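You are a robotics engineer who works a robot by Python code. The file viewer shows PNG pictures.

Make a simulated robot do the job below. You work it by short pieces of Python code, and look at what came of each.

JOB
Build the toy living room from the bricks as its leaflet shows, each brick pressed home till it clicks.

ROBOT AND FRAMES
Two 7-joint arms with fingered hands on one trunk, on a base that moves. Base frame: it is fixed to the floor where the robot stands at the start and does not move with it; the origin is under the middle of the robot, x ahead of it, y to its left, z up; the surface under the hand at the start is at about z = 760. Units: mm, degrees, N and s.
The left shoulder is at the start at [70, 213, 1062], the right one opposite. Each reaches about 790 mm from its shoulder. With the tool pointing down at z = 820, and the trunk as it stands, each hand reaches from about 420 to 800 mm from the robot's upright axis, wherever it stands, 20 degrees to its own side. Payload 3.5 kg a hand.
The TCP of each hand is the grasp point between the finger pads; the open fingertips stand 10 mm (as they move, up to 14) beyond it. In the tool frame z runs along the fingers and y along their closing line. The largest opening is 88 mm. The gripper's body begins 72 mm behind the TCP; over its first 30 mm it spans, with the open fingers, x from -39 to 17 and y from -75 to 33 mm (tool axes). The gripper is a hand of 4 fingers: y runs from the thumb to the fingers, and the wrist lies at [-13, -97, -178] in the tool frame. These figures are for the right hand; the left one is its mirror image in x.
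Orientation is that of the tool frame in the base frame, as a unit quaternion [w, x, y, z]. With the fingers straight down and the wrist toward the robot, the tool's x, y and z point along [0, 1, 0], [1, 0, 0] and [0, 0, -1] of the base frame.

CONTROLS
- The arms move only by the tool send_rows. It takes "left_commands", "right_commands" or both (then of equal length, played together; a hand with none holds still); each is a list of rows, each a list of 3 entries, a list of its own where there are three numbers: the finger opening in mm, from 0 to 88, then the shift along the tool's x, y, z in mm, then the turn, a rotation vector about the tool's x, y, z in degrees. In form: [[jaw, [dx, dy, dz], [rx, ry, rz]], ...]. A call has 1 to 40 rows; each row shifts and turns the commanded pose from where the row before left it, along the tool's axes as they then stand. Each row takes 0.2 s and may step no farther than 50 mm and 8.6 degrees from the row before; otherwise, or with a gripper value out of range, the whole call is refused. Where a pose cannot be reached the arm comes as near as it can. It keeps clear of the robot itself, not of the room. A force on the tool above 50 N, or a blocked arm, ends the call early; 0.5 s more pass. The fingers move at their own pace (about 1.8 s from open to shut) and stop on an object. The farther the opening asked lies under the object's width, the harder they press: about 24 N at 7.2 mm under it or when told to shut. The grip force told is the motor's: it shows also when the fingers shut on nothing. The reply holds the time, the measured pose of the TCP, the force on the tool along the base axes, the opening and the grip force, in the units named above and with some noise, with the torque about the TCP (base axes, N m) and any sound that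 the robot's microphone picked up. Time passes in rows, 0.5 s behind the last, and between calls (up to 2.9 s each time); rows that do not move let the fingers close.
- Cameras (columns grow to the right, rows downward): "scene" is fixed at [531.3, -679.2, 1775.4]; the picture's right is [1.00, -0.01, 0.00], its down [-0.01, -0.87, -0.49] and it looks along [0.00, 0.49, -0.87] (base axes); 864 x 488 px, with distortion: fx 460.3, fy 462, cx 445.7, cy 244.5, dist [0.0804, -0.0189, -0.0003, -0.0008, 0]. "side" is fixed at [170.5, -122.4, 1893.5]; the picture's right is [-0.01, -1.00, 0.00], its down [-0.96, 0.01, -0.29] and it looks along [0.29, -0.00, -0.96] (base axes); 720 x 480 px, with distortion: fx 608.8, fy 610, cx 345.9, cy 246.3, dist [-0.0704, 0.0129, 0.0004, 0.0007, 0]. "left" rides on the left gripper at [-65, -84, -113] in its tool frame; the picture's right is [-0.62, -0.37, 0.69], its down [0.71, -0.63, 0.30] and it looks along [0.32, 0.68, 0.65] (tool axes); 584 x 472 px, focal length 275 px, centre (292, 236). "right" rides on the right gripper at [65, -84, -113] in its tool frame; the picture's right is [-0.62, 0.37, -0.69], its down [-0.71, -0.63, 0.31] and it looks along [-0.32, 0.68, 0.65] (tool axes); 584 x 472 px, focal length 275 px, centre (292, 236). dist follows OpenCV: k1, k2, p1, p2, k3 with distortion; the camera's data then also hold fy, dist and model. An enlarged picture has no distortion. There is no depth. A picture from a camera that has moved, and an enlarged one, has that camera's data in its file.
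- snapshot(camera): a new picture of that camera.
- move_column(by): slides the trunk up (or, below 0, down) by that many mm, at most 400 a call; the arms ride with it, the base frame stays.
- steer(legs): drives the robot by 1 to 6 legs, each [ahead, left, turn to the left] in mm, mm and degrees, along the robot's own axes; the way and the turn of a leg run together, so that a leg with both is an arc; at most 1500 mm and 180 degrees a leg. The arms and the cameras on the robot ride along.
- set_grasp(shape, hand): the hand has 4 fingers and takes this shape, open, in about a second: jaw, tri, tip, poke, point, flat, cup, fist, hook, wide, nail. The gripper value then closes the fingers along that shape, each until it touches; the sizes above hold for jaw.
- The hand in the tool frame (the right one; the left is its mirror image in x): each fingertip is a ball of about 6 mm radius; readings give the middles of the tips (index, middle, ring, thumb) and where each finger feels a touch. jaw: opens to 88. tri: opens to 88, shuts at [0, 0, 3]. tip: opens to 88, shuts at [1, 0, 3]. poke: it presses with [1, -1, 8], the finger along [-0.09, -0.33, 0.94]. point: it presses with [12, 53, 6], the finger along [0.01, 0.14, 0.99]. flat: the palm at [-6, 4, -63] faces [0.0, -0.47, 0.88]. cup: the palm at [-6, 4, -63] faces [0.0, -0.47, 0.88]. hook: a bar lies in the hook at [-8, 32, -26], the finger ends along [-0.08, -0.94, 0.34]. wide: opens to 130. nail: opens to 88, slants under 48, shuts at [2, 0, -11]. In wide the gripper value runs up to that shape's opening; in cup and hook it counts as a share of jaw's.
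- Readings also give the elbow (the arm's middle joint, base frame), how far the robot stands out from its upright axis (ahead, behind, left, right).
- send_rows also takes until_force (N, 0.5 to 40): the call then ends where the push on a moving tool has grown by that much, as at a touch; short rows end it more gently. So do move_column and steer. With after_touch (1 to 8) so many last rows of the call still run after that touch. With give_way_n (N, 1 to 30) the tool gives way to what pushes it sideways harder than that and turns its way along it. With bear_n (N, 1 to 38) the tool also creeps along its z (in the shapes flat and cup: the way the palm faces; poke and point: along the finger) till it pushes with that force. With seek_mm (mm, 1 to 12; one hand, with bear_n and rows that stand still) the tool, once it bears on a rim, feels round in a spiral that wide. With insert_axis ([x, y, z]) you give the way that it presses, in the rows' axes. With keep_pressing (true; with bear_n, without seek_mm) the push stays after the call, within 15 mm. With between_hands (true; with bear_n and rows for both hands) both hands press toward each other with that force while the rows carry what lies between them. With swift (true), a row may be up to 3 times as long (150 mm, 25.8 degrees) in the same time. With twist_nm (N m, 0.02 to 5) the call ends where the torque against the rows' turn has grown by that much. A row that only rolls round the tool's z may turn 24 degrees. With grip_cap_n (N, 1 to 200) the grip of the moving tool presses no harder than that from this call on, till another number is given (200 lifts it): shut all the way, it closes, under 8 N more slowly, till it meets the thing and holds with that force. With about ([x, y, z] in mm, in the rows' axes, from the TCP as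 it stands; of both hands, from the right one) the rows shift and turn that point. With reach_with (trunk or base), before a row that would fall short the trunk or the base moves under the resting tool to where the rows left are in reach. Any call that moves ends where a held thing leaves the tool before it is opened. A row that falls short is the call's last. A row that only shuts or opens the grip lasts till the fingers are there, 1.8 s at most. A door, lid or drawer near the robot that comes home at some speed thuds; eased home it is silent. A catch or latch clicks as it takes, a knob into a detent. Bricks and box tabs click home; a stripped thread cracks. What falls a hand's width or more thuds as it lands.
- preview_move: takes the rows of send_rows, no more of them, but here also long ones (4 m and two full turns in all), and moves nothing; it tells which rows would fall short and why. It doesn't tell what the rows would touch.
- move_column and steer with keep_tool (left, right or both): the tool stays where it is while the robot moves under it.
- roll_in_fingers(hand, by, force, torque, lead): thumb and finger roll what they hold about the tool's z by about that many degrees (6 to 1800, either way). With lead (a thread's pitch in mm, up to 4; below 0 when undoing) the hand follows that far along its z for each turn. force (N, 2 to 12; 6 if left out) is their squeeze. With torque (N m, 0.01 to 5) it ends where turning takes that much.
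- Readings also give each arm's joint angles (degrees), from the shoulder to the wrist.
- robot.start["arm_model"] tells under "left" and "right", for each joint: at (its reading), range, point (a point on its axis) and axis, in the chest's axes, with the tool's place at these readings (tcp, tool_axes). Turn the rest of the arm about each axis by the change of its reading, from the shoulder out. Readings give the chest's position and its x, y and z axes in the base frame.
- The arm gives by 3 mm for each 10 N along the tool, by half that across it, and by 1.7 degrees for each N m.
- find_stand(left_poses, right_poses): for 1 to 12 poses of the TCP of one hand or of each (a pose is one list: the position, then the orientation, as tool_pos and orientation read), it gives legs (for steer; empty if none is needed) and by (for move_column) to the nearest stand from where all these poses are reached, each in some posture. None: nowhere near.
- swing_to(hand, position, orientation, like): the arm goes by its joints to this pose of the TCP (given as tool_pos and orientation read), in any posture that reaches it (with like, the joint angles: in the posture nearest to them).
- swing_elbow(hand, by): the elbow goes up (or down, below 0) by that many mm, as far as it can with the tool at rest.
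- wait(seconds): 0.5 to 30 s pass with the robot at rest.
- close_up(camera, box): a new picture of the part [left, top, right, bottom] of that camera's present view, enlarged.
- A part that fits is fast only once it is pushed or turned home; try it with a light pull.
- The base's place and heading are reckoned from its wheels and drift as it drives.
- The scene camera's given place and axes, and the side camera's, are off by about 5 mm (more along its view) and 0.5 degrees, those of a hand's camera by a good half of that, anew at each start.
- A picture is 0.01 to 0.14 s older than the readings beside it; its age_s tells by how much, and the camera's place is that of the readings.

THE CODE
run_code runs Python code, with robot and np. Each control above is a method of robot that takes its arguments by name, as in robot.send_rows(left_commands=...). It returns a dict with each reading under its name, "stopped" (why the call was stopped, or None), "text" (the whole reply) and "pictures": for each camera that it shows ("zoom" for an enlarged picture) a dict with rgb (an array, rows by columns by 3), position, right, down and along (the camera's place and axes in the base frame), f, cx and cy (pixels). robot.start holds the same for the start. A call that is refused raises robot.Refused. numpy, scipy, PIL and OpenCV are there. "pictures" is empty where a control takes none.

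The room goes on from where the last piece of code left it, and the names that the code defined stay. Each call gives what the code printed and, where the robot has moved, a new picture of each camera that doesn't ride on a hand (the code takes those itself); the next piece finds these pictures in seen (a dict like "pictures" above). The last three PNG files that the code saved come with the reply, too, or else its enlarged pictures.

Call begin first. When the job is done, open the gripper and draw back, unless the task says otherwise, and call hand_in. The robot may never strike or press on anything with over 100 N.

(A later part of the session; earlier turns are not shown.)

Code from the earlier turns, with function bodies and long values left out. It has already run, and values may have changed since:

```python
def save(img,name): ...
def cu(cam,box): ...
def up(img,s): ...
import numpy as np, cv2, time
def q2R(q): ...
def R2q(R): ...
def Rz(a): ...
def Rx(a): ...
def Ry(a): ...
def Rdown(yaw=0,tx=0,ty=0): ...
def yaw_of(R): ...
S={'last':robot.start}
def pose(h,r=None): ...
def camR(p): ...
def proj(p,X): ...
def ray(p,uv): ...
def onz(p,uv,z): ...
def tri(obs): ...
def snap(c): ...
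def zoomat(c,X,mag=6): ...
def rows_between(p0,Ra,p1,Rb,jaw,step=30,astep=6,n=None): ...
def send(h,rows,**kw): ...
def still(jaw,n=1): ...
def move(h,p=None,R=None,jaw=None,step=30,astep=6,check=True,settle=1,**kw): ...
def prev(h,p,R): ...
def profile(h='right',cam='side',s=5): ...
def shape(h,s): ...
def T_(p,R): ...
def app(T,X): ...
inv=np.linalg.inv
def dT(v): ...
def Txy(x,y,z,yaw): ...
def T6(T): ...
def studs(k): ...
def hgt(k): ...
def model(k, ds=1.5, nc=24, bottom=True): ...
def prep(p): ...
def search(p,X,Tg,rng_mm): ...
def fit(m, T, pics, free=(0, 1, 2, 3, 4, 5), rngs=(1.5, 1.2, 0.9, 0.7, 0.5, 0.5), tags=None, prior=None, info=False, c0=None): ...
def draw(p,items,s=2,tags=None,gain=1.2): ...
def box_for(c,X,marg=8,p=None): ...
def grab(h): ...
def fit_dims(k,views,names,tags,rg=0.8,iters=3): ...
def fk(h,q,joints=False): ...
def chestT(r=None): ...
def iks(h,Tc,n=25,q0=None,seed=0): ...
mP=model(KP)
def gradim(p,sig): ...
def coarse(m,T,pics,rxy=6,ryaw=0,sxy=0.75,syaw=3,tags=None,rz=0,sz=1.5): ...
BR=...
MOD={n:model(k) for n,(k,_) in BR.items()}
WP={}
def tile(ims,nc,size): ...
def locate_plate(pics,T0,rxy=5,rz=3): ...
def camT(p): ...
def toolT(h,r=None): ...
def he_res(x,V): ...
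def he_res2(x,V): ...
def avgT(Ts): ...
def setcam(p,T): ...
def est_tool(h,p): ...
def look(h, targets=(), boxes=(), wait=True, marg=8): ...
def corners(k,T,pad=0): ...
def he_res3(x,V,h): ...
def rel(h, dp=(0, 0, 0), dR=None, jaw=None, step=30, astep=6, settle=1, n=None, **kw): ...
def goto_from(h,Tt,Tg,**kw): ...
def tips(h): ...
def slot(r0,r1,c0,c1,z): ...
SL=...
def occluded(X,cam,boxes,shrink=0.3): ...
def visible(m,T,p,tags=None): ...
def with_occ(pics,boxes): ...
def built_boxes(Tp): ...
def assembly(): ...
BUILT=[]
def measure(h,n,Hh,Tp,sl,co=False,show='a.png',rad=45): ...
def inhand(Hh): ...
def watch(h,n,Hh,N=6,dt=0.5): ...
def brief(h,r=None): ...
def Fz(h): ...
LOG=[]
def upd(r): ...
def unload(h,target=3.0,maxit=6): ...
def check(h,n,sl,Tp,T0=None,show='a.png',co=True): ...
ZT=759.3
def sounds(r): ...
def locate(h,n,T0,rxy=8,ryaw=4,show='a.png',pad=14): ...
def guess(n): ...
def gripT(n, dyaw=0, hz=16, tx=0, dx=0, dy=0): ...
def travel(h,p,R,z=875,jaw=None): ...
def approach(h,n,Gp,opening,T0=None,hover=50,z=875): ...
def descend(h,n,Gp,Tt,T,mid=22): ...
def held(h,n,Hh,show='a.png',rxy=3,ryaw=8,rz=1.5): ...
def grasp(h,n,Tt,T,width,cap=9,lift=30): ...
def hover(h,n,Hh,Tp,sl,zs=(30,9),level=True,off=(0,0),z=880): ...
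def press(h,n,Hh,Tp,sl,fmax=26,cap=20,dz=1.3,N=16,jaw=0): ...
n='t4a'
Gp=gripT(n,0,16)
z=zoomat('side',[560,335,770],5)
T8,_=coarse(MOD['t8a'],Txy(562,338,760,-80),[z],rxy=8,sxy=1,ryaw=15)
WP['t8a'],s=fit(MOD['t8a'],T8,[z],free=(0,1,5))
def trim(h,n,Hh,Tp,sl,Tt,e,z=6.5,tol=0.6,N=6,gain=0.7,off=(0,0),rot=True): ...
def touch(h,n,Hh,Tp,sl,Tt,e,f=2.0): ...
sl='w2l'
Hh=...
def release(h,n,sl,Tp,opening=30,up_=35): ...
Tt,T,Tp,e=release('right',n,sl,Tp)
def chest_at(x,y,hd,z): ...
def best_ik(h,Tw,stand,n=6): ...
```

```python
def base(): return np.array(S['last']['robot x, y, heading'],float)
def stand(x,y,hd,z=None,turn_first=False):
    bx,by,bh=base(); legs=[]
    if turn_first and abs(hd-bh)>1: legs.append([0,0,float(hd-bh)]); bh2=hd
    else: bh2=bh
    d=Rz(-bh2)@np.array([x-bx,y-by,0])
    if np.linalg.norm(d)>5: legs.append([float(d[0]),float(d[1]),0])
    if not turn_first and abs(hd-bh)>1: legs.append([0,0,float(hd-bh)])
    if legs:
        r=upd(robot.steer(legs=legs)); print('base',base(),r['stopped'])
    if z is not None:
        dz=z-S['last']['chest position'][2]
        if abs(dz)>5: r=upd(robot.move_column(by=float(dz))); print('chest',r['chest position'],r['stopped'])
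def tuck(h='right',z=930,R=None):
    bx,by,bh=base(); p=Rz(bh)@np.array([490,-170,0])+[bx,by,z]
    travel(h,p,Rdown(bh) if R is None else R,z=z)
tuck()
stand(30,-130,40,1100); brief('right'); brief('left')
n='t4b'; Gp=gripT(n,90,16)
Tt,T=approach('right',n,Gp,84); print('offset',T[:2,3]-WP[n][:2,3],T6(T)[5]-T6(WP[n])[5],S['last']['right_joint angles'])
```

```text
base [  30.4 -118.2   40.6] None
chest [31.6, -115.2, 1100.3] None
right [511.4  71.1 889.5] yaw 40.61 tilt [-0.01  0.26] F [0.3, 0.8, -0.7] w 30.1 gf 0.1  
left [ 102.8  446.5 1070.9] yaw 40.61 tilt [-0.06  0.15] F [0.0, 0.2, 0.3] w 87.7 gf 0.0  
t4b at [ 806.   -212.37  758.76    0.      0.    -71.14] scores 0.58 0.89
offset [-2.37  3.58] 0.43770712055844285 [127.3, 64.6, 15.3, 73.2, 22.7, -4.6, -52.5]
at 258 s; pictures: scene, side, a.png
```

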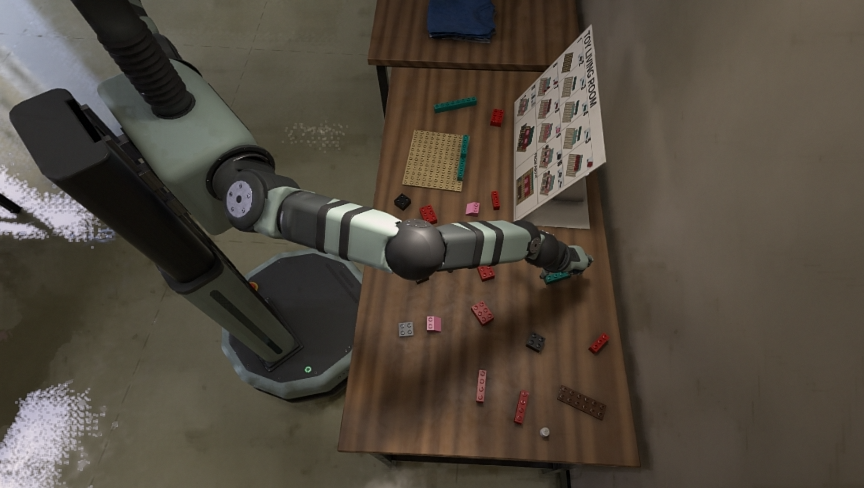

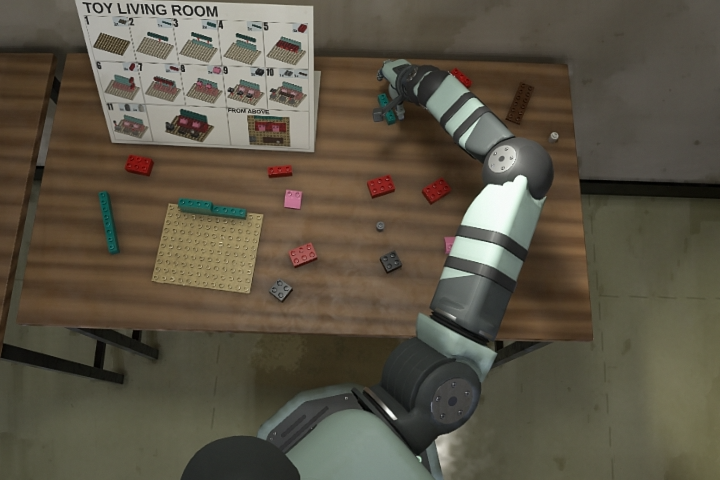

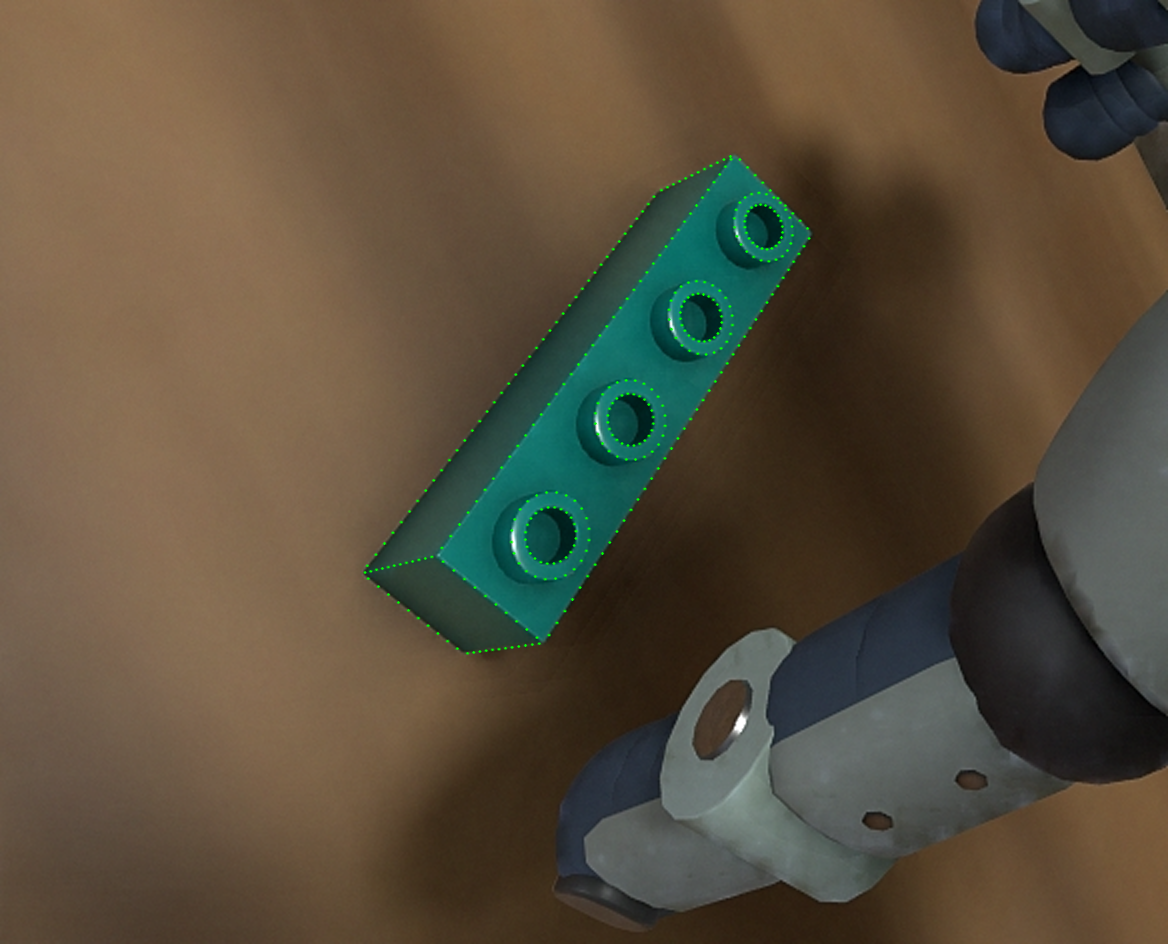

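```python
shape('right','tip'); send('right',still(80,4))
Tt,T,s=locate('right',n,T,rxy=3,ryaw=2)
Tt,T=descend('right',n,Gp,Tt,T); tips('right')
Hh=grasp('right',n,Tt,T,64,cap=8)
def watch(h,n,Hh,N=6,dt=0.5):
    for i in range(N):
        upd(robot.wait(seconds=dt)); Hh=held(h,n,Hh)
    return Hh
Hh=watch('right',n,Hh,5)
```

```text
t4b at [ 806.04 -212.37  758.65    0.      0.    -71.14] scores 0.62 0.89
t4b at [ 805.17 -212.89  759.76    0.      0.    -71.22] scores 0.53 0.86
right [ 806.1 -213.1  774.6] yaw 18.96 tilt [-0.32 -0.05] F [-0.3, -0.6, 0.6] w 78.2 gf 0.1  
t4b at [ 805.3  -212.97  758.85    0.      0.    -71.05] scores 0.46 0.79
grip error (brick frame) [ 0.89  0.72 -0.19]
  tips [[0.4, 45.3, 3.1], [-8.4, -3.0, -39.3], [-21.1, -5.9, -45.6], [-0.7, -46.7, 2.3]] []
right [ 805.9 -213.2  774.7] yaw 18.96 tilt [-0.32 -0.05] F [0.02, -0.03, 0.19] w 59.6 gf 7.7  
  tips [[1.2, 36.5, 3.5], [-7.1, -1.1, -48.6], [-20.6, -4.2, -54.4], [-0.2, -35.7, 2.7]] ['right_touch: [[1.0, 31.6, 3.0], -, -, [0.4, -31.5, 3.3]]']
held [ 806.63 -212.36  759.16    0.34   -0.46  -70.61] score 0.78 tool in brick [ 1.25 -0.7  15.59]
right [ 806.9 -213.2  806.2] yaw 18.96 tilt [-0.32 -0.05] F [0.4, 0.2, 0.1] w 59.6 gf 7.8  
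held [ 807.26 -212.89  789.64    0.43   -0.14  -70.78] score 0.75 tool in brick [ 1.23 -0.82 15.85]
held [ 807.23 -212.79  789.62    0.41   -0.15  -70.78] score 0.75 tool in brick [ 1.24 -0.8  15.82]
held [ 807.28 -212.84  789.63    0.43   -0.12  -70.77] score 0.74 tool in brick [ 1.22 -0.83 15.86]
held [ 807.06 -212.33  790.01   -0.      0.61  -72.55] score 0.77 tool in brick [ 1.6  -0.86 15.5 ]
held [ 807.13 -213.02  790.01    0.05    0.03  -71.58] score 0.77 tool in brick [ 1.06 -0.72 15.48]
held [ 807.08 -213.    790.1     0.08   -0.09  -71.55] score 0.77 tool in brick [ 1.13 -0.67 15.39]
at 274 s; pictures: scene, side, a.png
```

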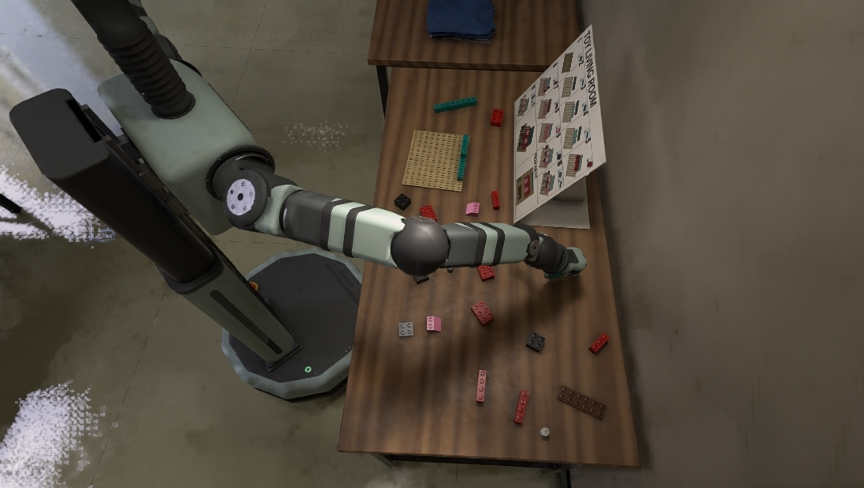

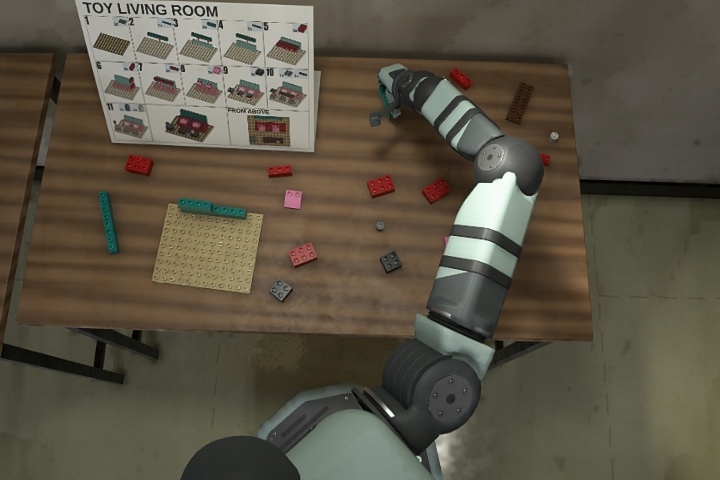

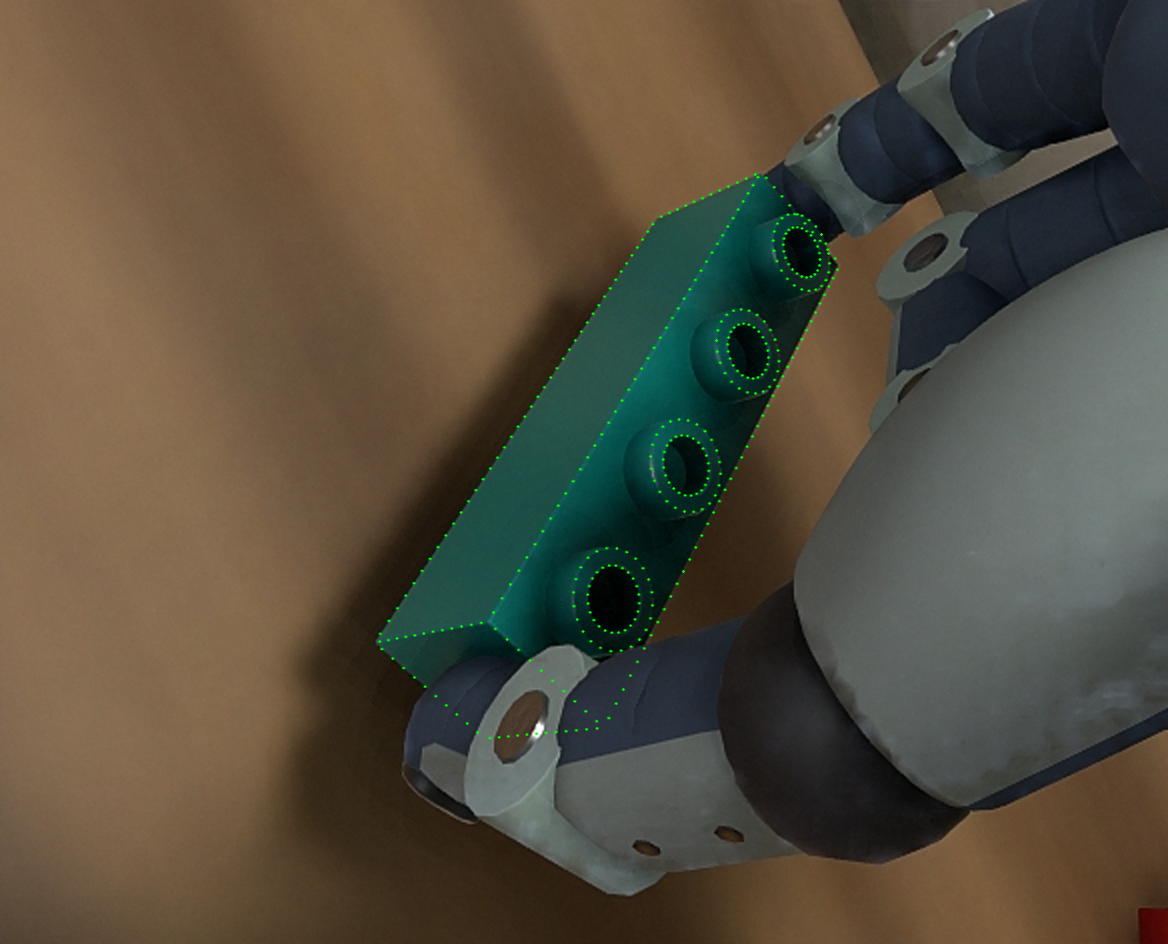

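```python
travel('right',[580,-230,900],Rdown(40),z=900)
stand(0,228,0,1140,turn_first=True); brief('right')
def putdown(h,n,Hh,xy,yaw,opening,z=900):
    tg=Txy(xy[0],xy[1],ZT+20,yaw)@inv(Hh)
    travel(h,tg[:3,3],tg[:3,:3],z=z)
    Hh=held(h,n,Hh); Tt=look(h,wait=False)[0]
    goto_from(h,Tt,Txy(xy[0],xy[1],ZT+4,yaw)@inv(Hh),step=4,settle=1)
    r=rel(h,[0,0,-8],step=0.5,until_force=2,settle=0); brief(h); assert r['stopped']
    Hh=held(h,n,Hh); T=look(h,wait=False)[0]@Hh
    send(h,still(opening,5)); rel(h,[0,0,40],step=8)
    Tt,T,s=locate(h,n,Txy(T[0,3],T[1,3],ZT,T6(T)[5]),rxy=4)
    return T
T=putdown('right',n,Hh,(545,-120),-12,80)
```

```text
base [  5.1 235.1  -0.7] None
chest [8.2, 234.3, 1138.4] None
right [ 345.1 -214.2  939.4] yaw -1.78 tilt [ 0.24 -0.08] F [0.6, -0.5, -0.4] w 59.5 gf 7.6  
held [ 543.18 -119.95  777.86   -0.02    0.02  -11.8 ] score 0.79 tool in brick [ 1.1  -1.04 15.62]
right [ 545.8 -121.2  775.3] yaw 78.29 tilt [-0.23  0.02] F [-0.1, 0.8, 0.4] w 58.4 gf 8.2 STOP: stopped in row 15 (right hand): the force on the tool changed by as much as was asked; the 
held [ 544.65 -120.77  758.91    0.09   -0.04  -11.79] score 0.80 tool in brick [ 1.13 -0.91 15.54]
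t4b at [ 544.81 -120.86  759.1     0.      0.    -11.81] scores 0.52 0.89
at 298 s; pictures: scene, side, a.png
```

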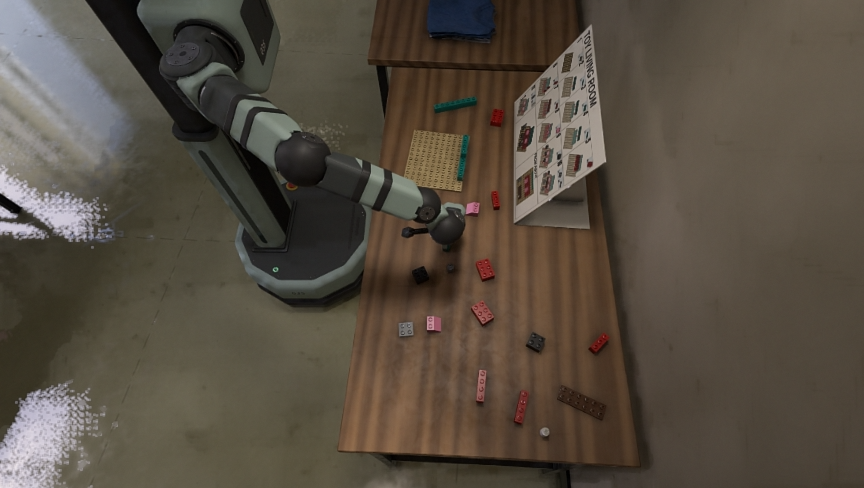

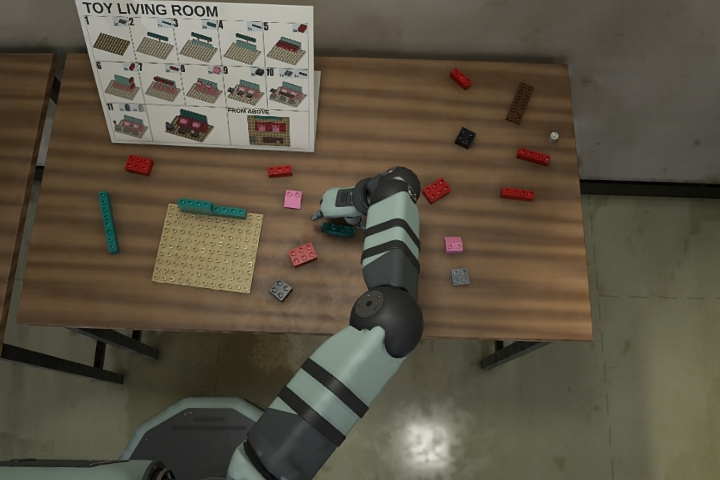

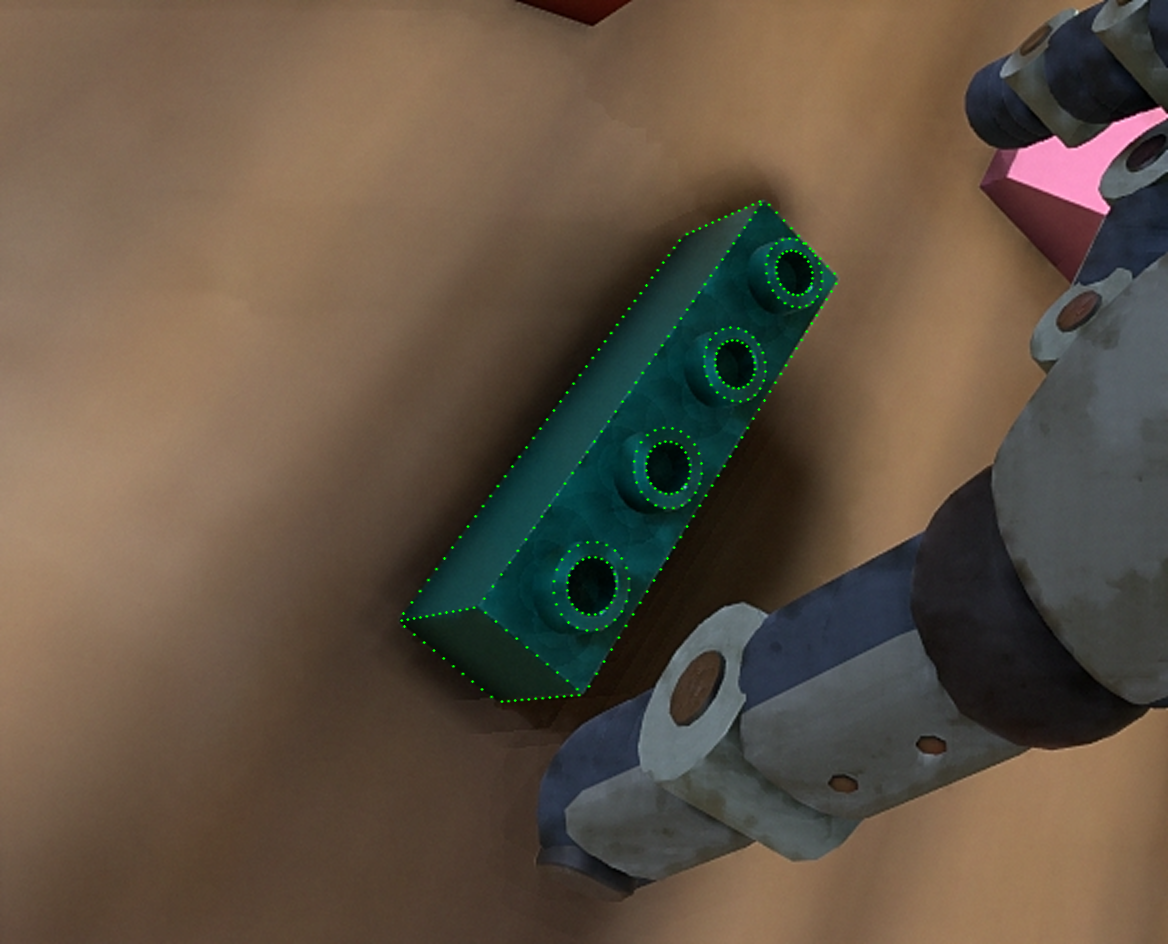

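```python
def find_plate(h,Tp,rxy=14,show='b.png'):
    big=app(Tp,[[sx*95,sy*110,z] for sx in(-1,1) for sy in(-1,1) for z in(0,60)])
    Tt,p,zs=look(h,[big]); A=assembly(); with_occ(zs,built_boxes(Tp))
    Tq,s0=coarse(A,Tp,zs,rxy=rxy,sxy=1,ryaw=2,syaw=1,tags=[2,3,4]); with_occ(zs,built_boxes(Tq))
    Tq,s=fit(A,Tq,zs,rngs=(2,1.5,1.2,0.9,0.7,0.5,0.5),tags=[0,1,2]); print('plate',T6(Tq),'moved',T6(Tq)[[0,1,5]]-T6(Tp)[[0,1,5]],'%.2f %.2f'%(s0,s))
    if show: save(draw(zs[0],[(A,Tq,(255,255,0))],2),show)
    return Tq
Tb=T.copy()
travel('right',[470,30,890],Rdown(-8),z=860); Tp=find_plate('right',Tp)
shape('right','tri'); Gp=gripT(n,0,16)
Tt,T=approach('right',n,Gp,34,T0=Tb,hover=40)
Tt,T=descend('right',n,Gp,Tt,T)
Hh=grasp('right',n,Tt,T,16,cap=8)
sl='w2r'
Tt,Hh,Tp,e=hover('right',n,Hh,Tp,sl,zs=(32,9),off=(0,-4.5))
```

```text
plate [516.24 131.85 759.63  -0.05   0.06  -8.35] moved [ 2.74 -4.6  -0.23] 0.73 0.70
t4b at [ 545.15 -122.45  759.56    0.      0.    -11.85] scores 0.42 0.73
t4b at [ 544.42 -121.21  759.35    0.      0.    -11.82] scores 0.40 0.64
right [ 545.5 -121.2  775.5] yaw -11.61 tilt [0. 0.] F [-0.1, 0.3, -0.7] w 34.0 gf 0.0  
t4b at [ 544.77 -120.79  758.48    0.      0.    -11.89] scores 0.37 0.62
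grip error (brick frame) [ 1.02 -1.05 -0.24]
right [ 545.4 -122.2  775.6] yaw -11.61 tilt [0. 0.] F [-0.11, -0.02, -0.02] w 13.2 gf 8.2  
  tips [[7.1, 9.7, 2.8], [-7.9, 11.2, 3.1], [-20.9, -4.6, -55.2], [0.8, -13.1, 2.4]] ['right_touch: [[7.2, 6.3, 3.1], [-8.9, 7.5, 2.6], -, [0.2, -9.1, 2.2]]']
held [ 544.35 -120.86  759.31   -0.67    1.01  -10.99] score 0.60 tool in brick [ 1.05 -0.91 15.29]
right [ 545.9 -120.4  805.9] yaw -11.61 tilt [0. 0.] F [0.3, -0.5, -0.5] w 13.2 gf 7.5  
held [ 544.59 -119.94  790.66   -0.67    1.04  -11.02] score 0.60 tool in brick [ 1.02 -0.9  15.37]
brick in slot [-0.94 -4.64 31.06 -0.03  0.48  0.34] scores 0.60 0.79 plate [516.21 132.24 760.03   0.13   0.3   -8.48]
right [581.8  83.4 809.5] yaw -9.34 tilt [-1.08  0.74] F [0.7, -0.7, 0.6] w 13.2 gf 8.3  
brick in slot [-1.06 -4.71  8.95 -0.01  0.12 -0.21] scores 0.61 0.81 plate [516.05 131.27 759.66   0.06   0.22  -8.49]
at 323 s; pictures: scene, side, b.png, a.png
```

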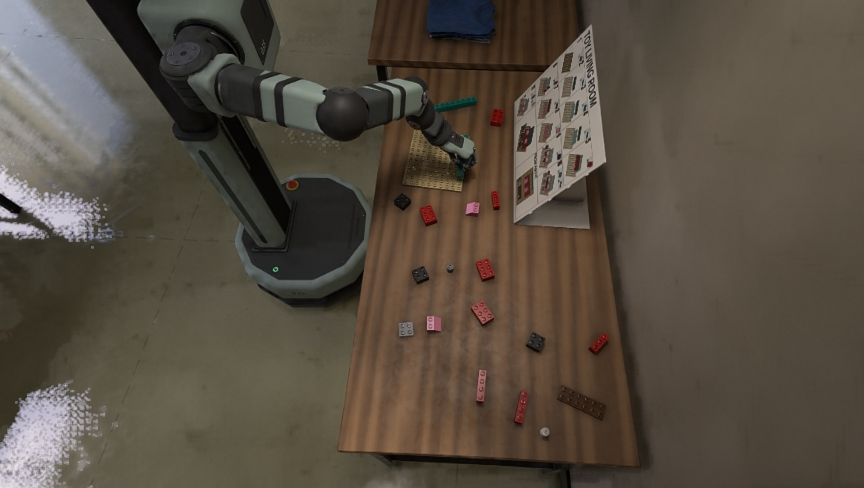

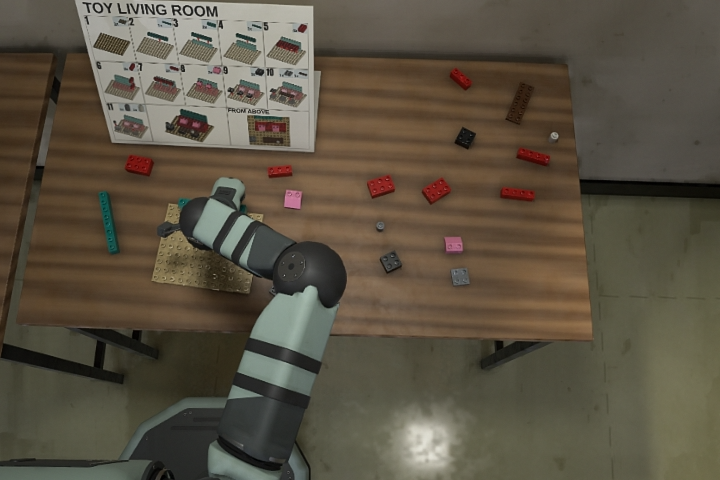

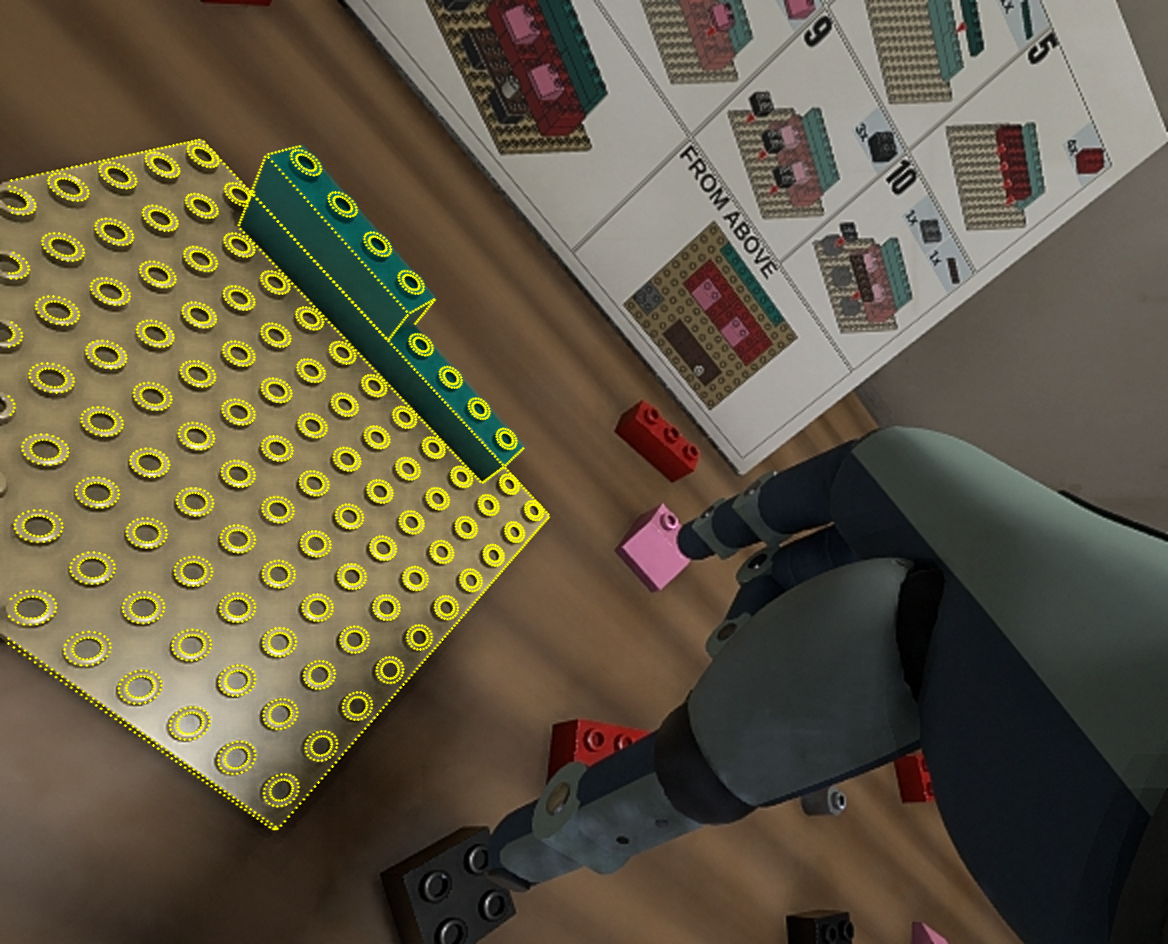

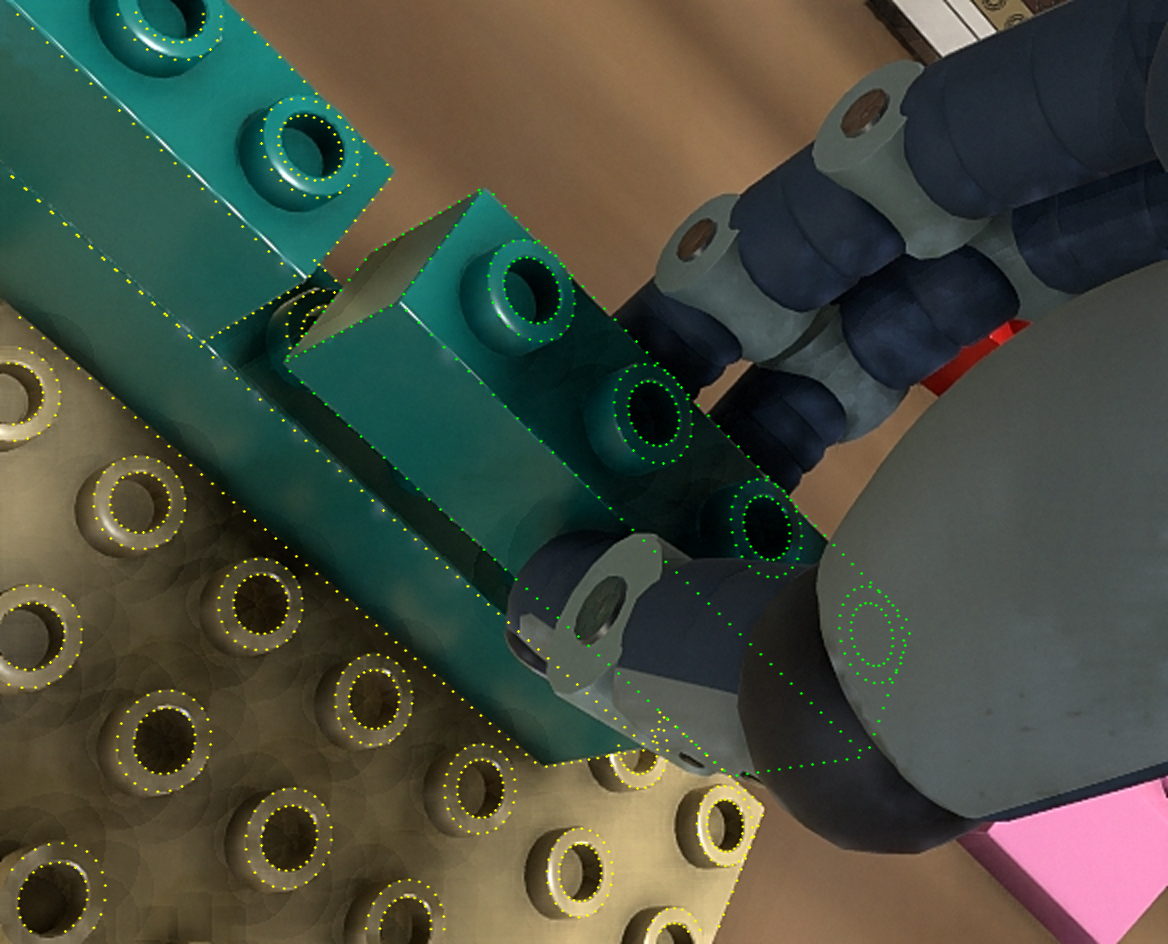

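```python
def press(h,n,Hh,Tp,sl,e,fmax=26,cap=20,dz=1.3,N=18,jaw=0,kt=0.18):
    n0=len(LOG); k=BR[n][0]
    for i in range(N):
        F=Fz(h); d=np.clip(F[:2]*0.08,-0.3,0.3)
        t=np.array([-e[4]*kt if k[0]==1 else 0, e[3]*kt if k[1]==1 else 0,0]); t=Tp[:3,:3]@np.clip(t,-0.5,0.5)
        rel(h,[d[0]+t[0],d[1]+t[1],-dz],step=0.7,jaw=jaw,settle=2,grip_cap_n=min(cap,max(10,F[2]*1.3+5))); brief(h)
        Tt,T,Tp,e=measure(h,n,Hh,Tp,sl,co=True); Hh=inv(Tt)@T
        if len(LOG)>n0 or Fz(h)[2]>fmax: break
        if np.abs(e[:2]).max()>1.5 or np.abs(e[3:5]).max()>6: print('off!'); break
    return Tt,Hh,Tp,e,len(LOG)>n0
Tt,Hh,Tp,e=trim('right',n,Hh,Tp,sl,Tt,e,off=(0,-0.4),gain=0.6,N=8)
Tt,Hh,Tp,e=touch('right',n,Hh,Tp,sl,Tt,e)
if np.abs(e[:2]).max()<0.8:
    Tt,Hh,Tp,e,ok=press('right',n,Hh,Tp,sl,e,fmax=18); print(ok)
```

```text
brick in slot [-0.38 -1.82  7.27 -0.03  0.16 -0.22] scores 0.60 0.83 plate [516.66 131.63 759.81   0.05   0.23  -8.48]
brick in slot [ 0.37 -1.38  6.15 -0.48 -2.01  2.57] scores 0.57 0.82 plate [516.71 132.24 759.04   0.1    0.27  -8.42]
brick in slot [ 0.47 -1.52  6.43 -0.56 -2.44  1.03] scores 0.57 0.81 plate [516.8  132.05 758.6    0.05   0.18  -8.51]
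brick in slot [-0.86 -0.5   5.87 -0.93 -0.28 -1.81] scores 0.59 0.81 plate [516.71 131.78 759.52   0.04   0.17  -8.44]
brick in slot [ 0.39 -0.69  6.5  -0.91 -0.57 -0.92] scores 0.58 0.82 plate [516.77 131.46 759.01   0.03   0.13  -8.45]
right [583.3  89.5 803.7] yaw -10.40 tilt [-1.66  0.56] F [-0.1, 0.0, 0.4] w 12.2 gf 7.8 STOP: stopped in row 11 (right hand): the force on the tool changed by as much as was asked; the 
brick in slot [ 0.34 -0.48  3.25 -0.92 -0.72 -0.45] scores 0.57 0.82 plate [515.38 132.26 759.31   0.09   0.14  -8.49]
right [583.4  89.6 803.2] yaw -10.40 tilt [-1.66  0.56] F [-0.22, 0.25, 3.07] w 12.9 gf 10.6  
brick in slot [ 0.3  -0.37  3.33 -0.72 -0.47 -0.38] scores 0.59 0.82 plate [515.49 132.17 759.28   0.09   0.16  -8.52]
right [585.   88.9 803.1] yaw -10.40 tilt [-1.66  0.56] F [-0.97, 0.51, 3.53] w 12.9 gf 10.2  
brick in slot [ 0.32 -0.38  3.28 -0.63 -0.41 -0.4 ] scores 0.58 0.83 plate [516.26 131.82 759.27   0.08   0.17  -8.52]
right [584.1  89.  803.3] yaw -10.40 tilt [-1.73  0.65] F [-1.11, -0.28, 5.72] w 12.7 gf 10.2  
brick in slot [ 0.4  -0.42  2.87 -0.66  0.35 -0.48] scores 0.60 0.81 plate [516.45 132.17 760.13   0.1    0.13  -8.58]
right [583.9  89.  802.8] yaw -10.40 tilt [-1.66  0.56] F [-1.66, -0.2, 7.79] w 12.8 gf 13.3  
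brick in slot [ 0.38 -0.45  2.83 -0.91 -0.35 -0.49] scores 0.59 0.80 plate [515.87 132.06 760.22   0.05   0.13  -8.44]
right [583.5  89.3 802.2] yaw -10.40 tilt [-1.75  0.48] F [-1.15, -0.74, 8.84] w 11.6 gf 14.7  
brick in slot [ 0.42 -0.42  2.72 -0.91  0.57 -0.46] scores 0.59 0.79 plate [515.75 132.22 759.91  -0.01   0.04  -8.42]
right [583.4  89.8 802.2] yaw -10.40 tilt [-1.91  0.5 ] F [-0.49, -0.85, 8.73] w 11.1 gf 16.8  
brick in slot [ 0.52 -0.31  2.43 -0.48  0.99 -0.22] scores 0.59 0.80 plate [515.28 131.97 759.57   0.07   0.06  -8.51]
  ** t=341.3 ['heard: click']
right [584.4  89.4 799.3] yaw -10.40 tilt [-1.83  0.41] F [0.24, -0.78, 7.79] w 11.6 gf 16.5  ['heard: click']
brick in slot [ 0.29 -0.21 -0.12 -0.24  1.05 -0.  ] scores 0.61 0.83 plate [516.55 131.32 759.14   0.04   0.09  -8.45]
True
at 342 s; pictures: scene, side, a.png
```

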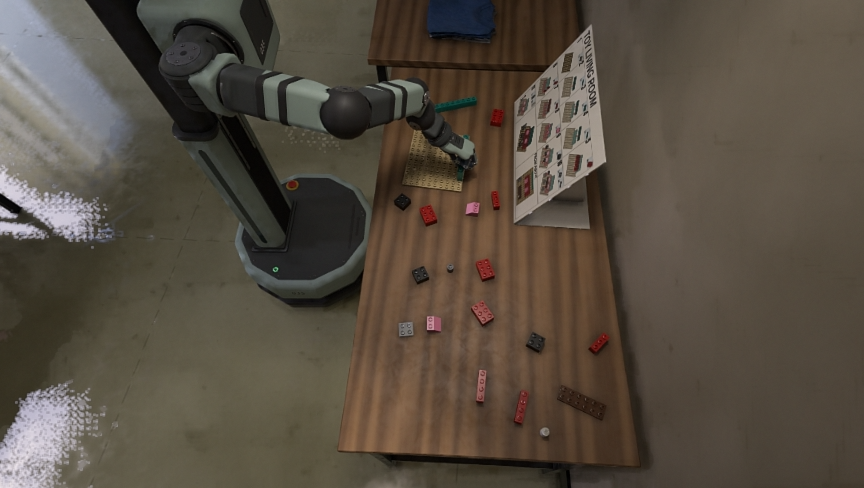

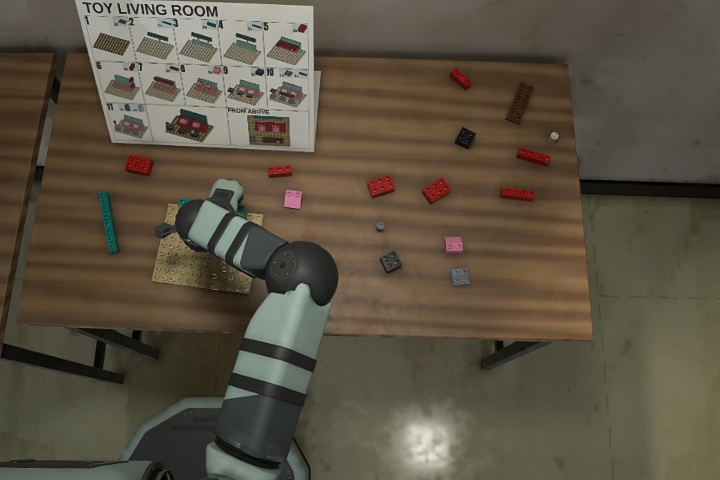

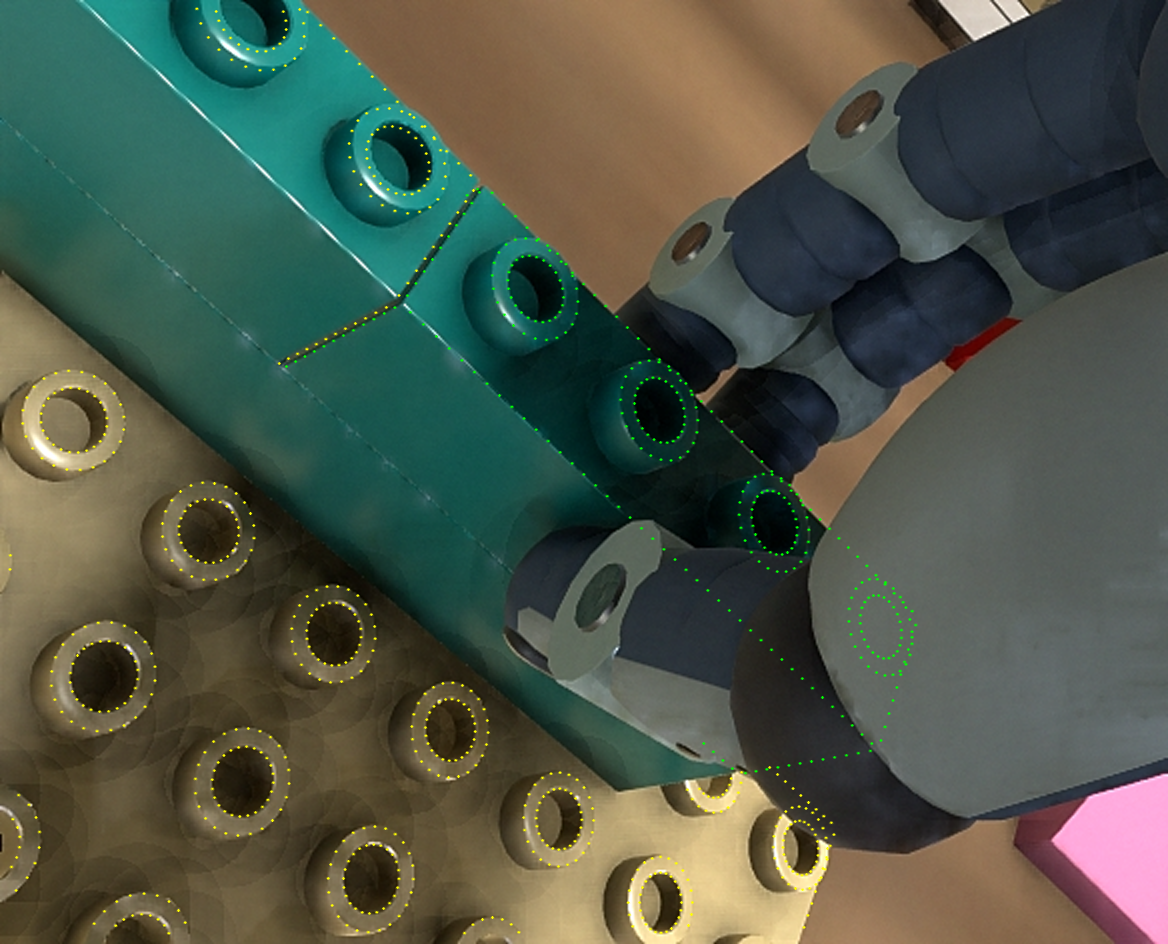

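```python
def measure(h,n,Hh,Tp,sl,co=False,show='a.png',rad=45,ryaw=4):
    k=BR[n][0]; tg=Tp@SL[sl]
    big=app(tg,[[sx*(k[0]*8+rad),sy*(k[1]*8+rad),z] for sx in(-1,1) for sy in(-1,1) for z in(0,20)])
    Tt,p,zs=look(h,[lambda Tt:corners(k,Tt@Hh,8),big],boxes=[[0,130,350,413]] if h=='right' else [[234,130,584,413]])
    zb=zs[1]; zp=[zs[0],zs[2]]; T=Tt@Hh; rnd=k[2]=='round'
    A=assembly(); with_occ(zp+[zb],built_boxes(Tp)+[(k,T)])
    if co: Tp,_=coarse(A,Tp,zp,rxy=5,sxy=1,ryaw=1,syaw=1,rz=1.5,tags=[0,1,2])
    with_occ(zp+[zb],built_boxes(Tp)+[(k,T)])
    Tp,sp=fit(A,Tp,zp+[zb],rngs=(1.5,1.2,0.9,0.7,0.5,0.5),tags=[0,1,2],c0=SL[sl][:3,3])
    with_occ([zb],built_boxes(Tp)); fr=(0,1,2,3,4) if rnd else (0,1,2,3,4,5); rg=(1.5,1.2,0.9,0.7,0.5,0.5,0.4,0.4)
    c=[fit(MOD[n],T,[zb],free=fr,rngs=rg)]
    if co:
        T2,_=coarse(MOD[n],T,[zb],rxy=3,sxy=0.5,ryaw=0 if rnd else ryaw,syaw=1,rz=1.5,sz=0.75); c.append(fit(MOD[n],T2,[zb],free=fr,rngs=rg))
    T,s=max(c,key=lambda a:a[1])
    e=T6(inv(Tp@SL[sl])@T)
    print('brick in slot',e,'scores %.2f %.2f'%(s,sp),'plate',T6(Tp)[[0,1,2,5]])
    if show:
        im=draw(with_occ([zb],built_boxes(Tp)+[(k,T)])[0],[(A,Tp,(255,255,0))],2,gain=1.5)
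        with_occ([zb],built_boxes(Tp)); im2=draw(zb,[(MOD[n],T)],2,gain=1.5); msk=(im2[...,1]>250)&(im2[...,0]<60)&(im2[...,2]<60); im[msk]=im2[msk]; save(im,show)
    S['zb']=zb
    return Tt,T,Tp,e
def occluded(X,cam,boxes,shrink=0.7):
    o=np.zeros(len(X),bool)
    for k,T in boxes:
        Ti=inv(T); a=app(Ti,X); d=app(Ti,cam)-a; L=np.linalg.norm(d,axis=1,keepdims=True); d=d/L; d[np.abs(d)<1e-9]=1e-9
        hi=np.array([k[0]*8-0.25-shrink,k[1]*8-0.25-shrink,hgt(k)-shrink]); lo=np.array([-hi[0],-hi[1],shrink])
        if k[2]=='slope': lo[0]=-4
        t1=(lo-a)/d; t2=(hi-a)/d; tn=np.minimum(t1,t2).max(1); tf=np.maximum(t1,t2).min(1)
        o|=(tf>np.maximum(tn,0))
    return o
Tt,T,Tp,e=release('right',n,sl,Tp); BUILT.append((n,sl))
# view from the wall's right end
travel('right',app(Tp,[72+62,-20,105]),Rdown(82),z=880)
def survey(h,Tp,names=None,show='b.png'):
    bb=built_boxes(Tp); X=np.vstack([corners(k,T,10) for (k,T),(n,s) in zip(bb,BUILT) if names is None or s in names])
    Tt,p,zs=look(h,[X],boxes=[[0,130,350,413]] if h=='right' else [[234,130,584,413]])
    A=assembly(); with_occ(zs,bb); Tp,_=coarse(A,Tp,zs,rxy=4,sxy=1,rz=1.5,tags=[0,1,2]); with_occ(zs,built_boxes(Tp))
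    Tp,s=fit(mP,Tp,zs,tags=[0,1,2]); print('plate',T6(Tp),'%.2f'%s); bb=built_boxes(Tp); items=[]
    for i,(n,sl) in enumerate(BUILT):
        if names is not None and sl not in names: continue
        with_occ(zs,bb[:i]+bb[i+1:]); T,s=fit(MOD[n],Tp@SL[sl],zs[1:],rngs=(1.2,0.9,0.7,0.5,0.4,0.4),prior=[1,1,1,1,1,1]); print('  ',sl,T6(inv(Tp@SL[sl])@T),'%.2f'%s)
    with_occ(zs,bb); save(draw(zs[1],[(A,Tp,(255,255,0))],3,gain=1.5),show)
    return Tp
Tp=survey('right',Tp)
np.set_printoptions(precision=0)
for st in [(20,380,20,1140),(30,400,0,1140),(30,330,30,1140)]:
  for nm,Tw in [('t8a',guess('t8a')@gripT('t8a',180)),('r6a',guess('r6a')@gripT('r6a',0,tx=-8))]:
    o=best_ik('right',Tw,st); print(st,nm,None if o is None else (round(o[0]),o[1]))
np.set_printoptions(precision=2)
```

```text
right [583.9  89.2 799.7] yaw -10.47 tilt [-1.67  0.4 ] F [1.25, -0.02, 3.61] w 11.6 gf 16.0  
right [583.5  89.1 798.1] yaw -10.47 tilt [-1.58  0.47] F [0.34, -0.02, 1.28] w 30.9 gf 0.0  
brick in slot [-0.09 -0.29 -0.16 -0.33  0.95 -0.23] scores 0.59 0.81 plate [515.84 131.9  759.79  -8.66]
plate [515.76 131.19 760.18   0.07  -0.    -8.52] 0.89
   w1 [ 0.83  0.02  0.05 -0.12  0.01 -0.06] 0.74
   w2l [ 0.23  0.09 -0.04  0.06 -0.06  0.07] 0.84
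   w2r [ 0.23  0.18 -0.29 -0.01 -0.15 -0.06] 0.82
(20, 380, 20, 1140) t8a (15, array([ 99.,   8., -27.,  68., -69., -18., -67.]))
(20, 380, 20, 1140) r6a None
(30, 400, 0, 1140) t8a None
(30, 400, 0, 1140) r6a None
(30, 330, 30, 1140) t8a (44, array([  90.,   58.,   60.,   89.,   31.,  -26., -128.]))
(30, 330, 30, 1140) r6a (59, array([ 98.,  48.,  17.,  67., -25., -29., -80.]))
at 354 s; pictures: scene, side, a.png, b.png
```

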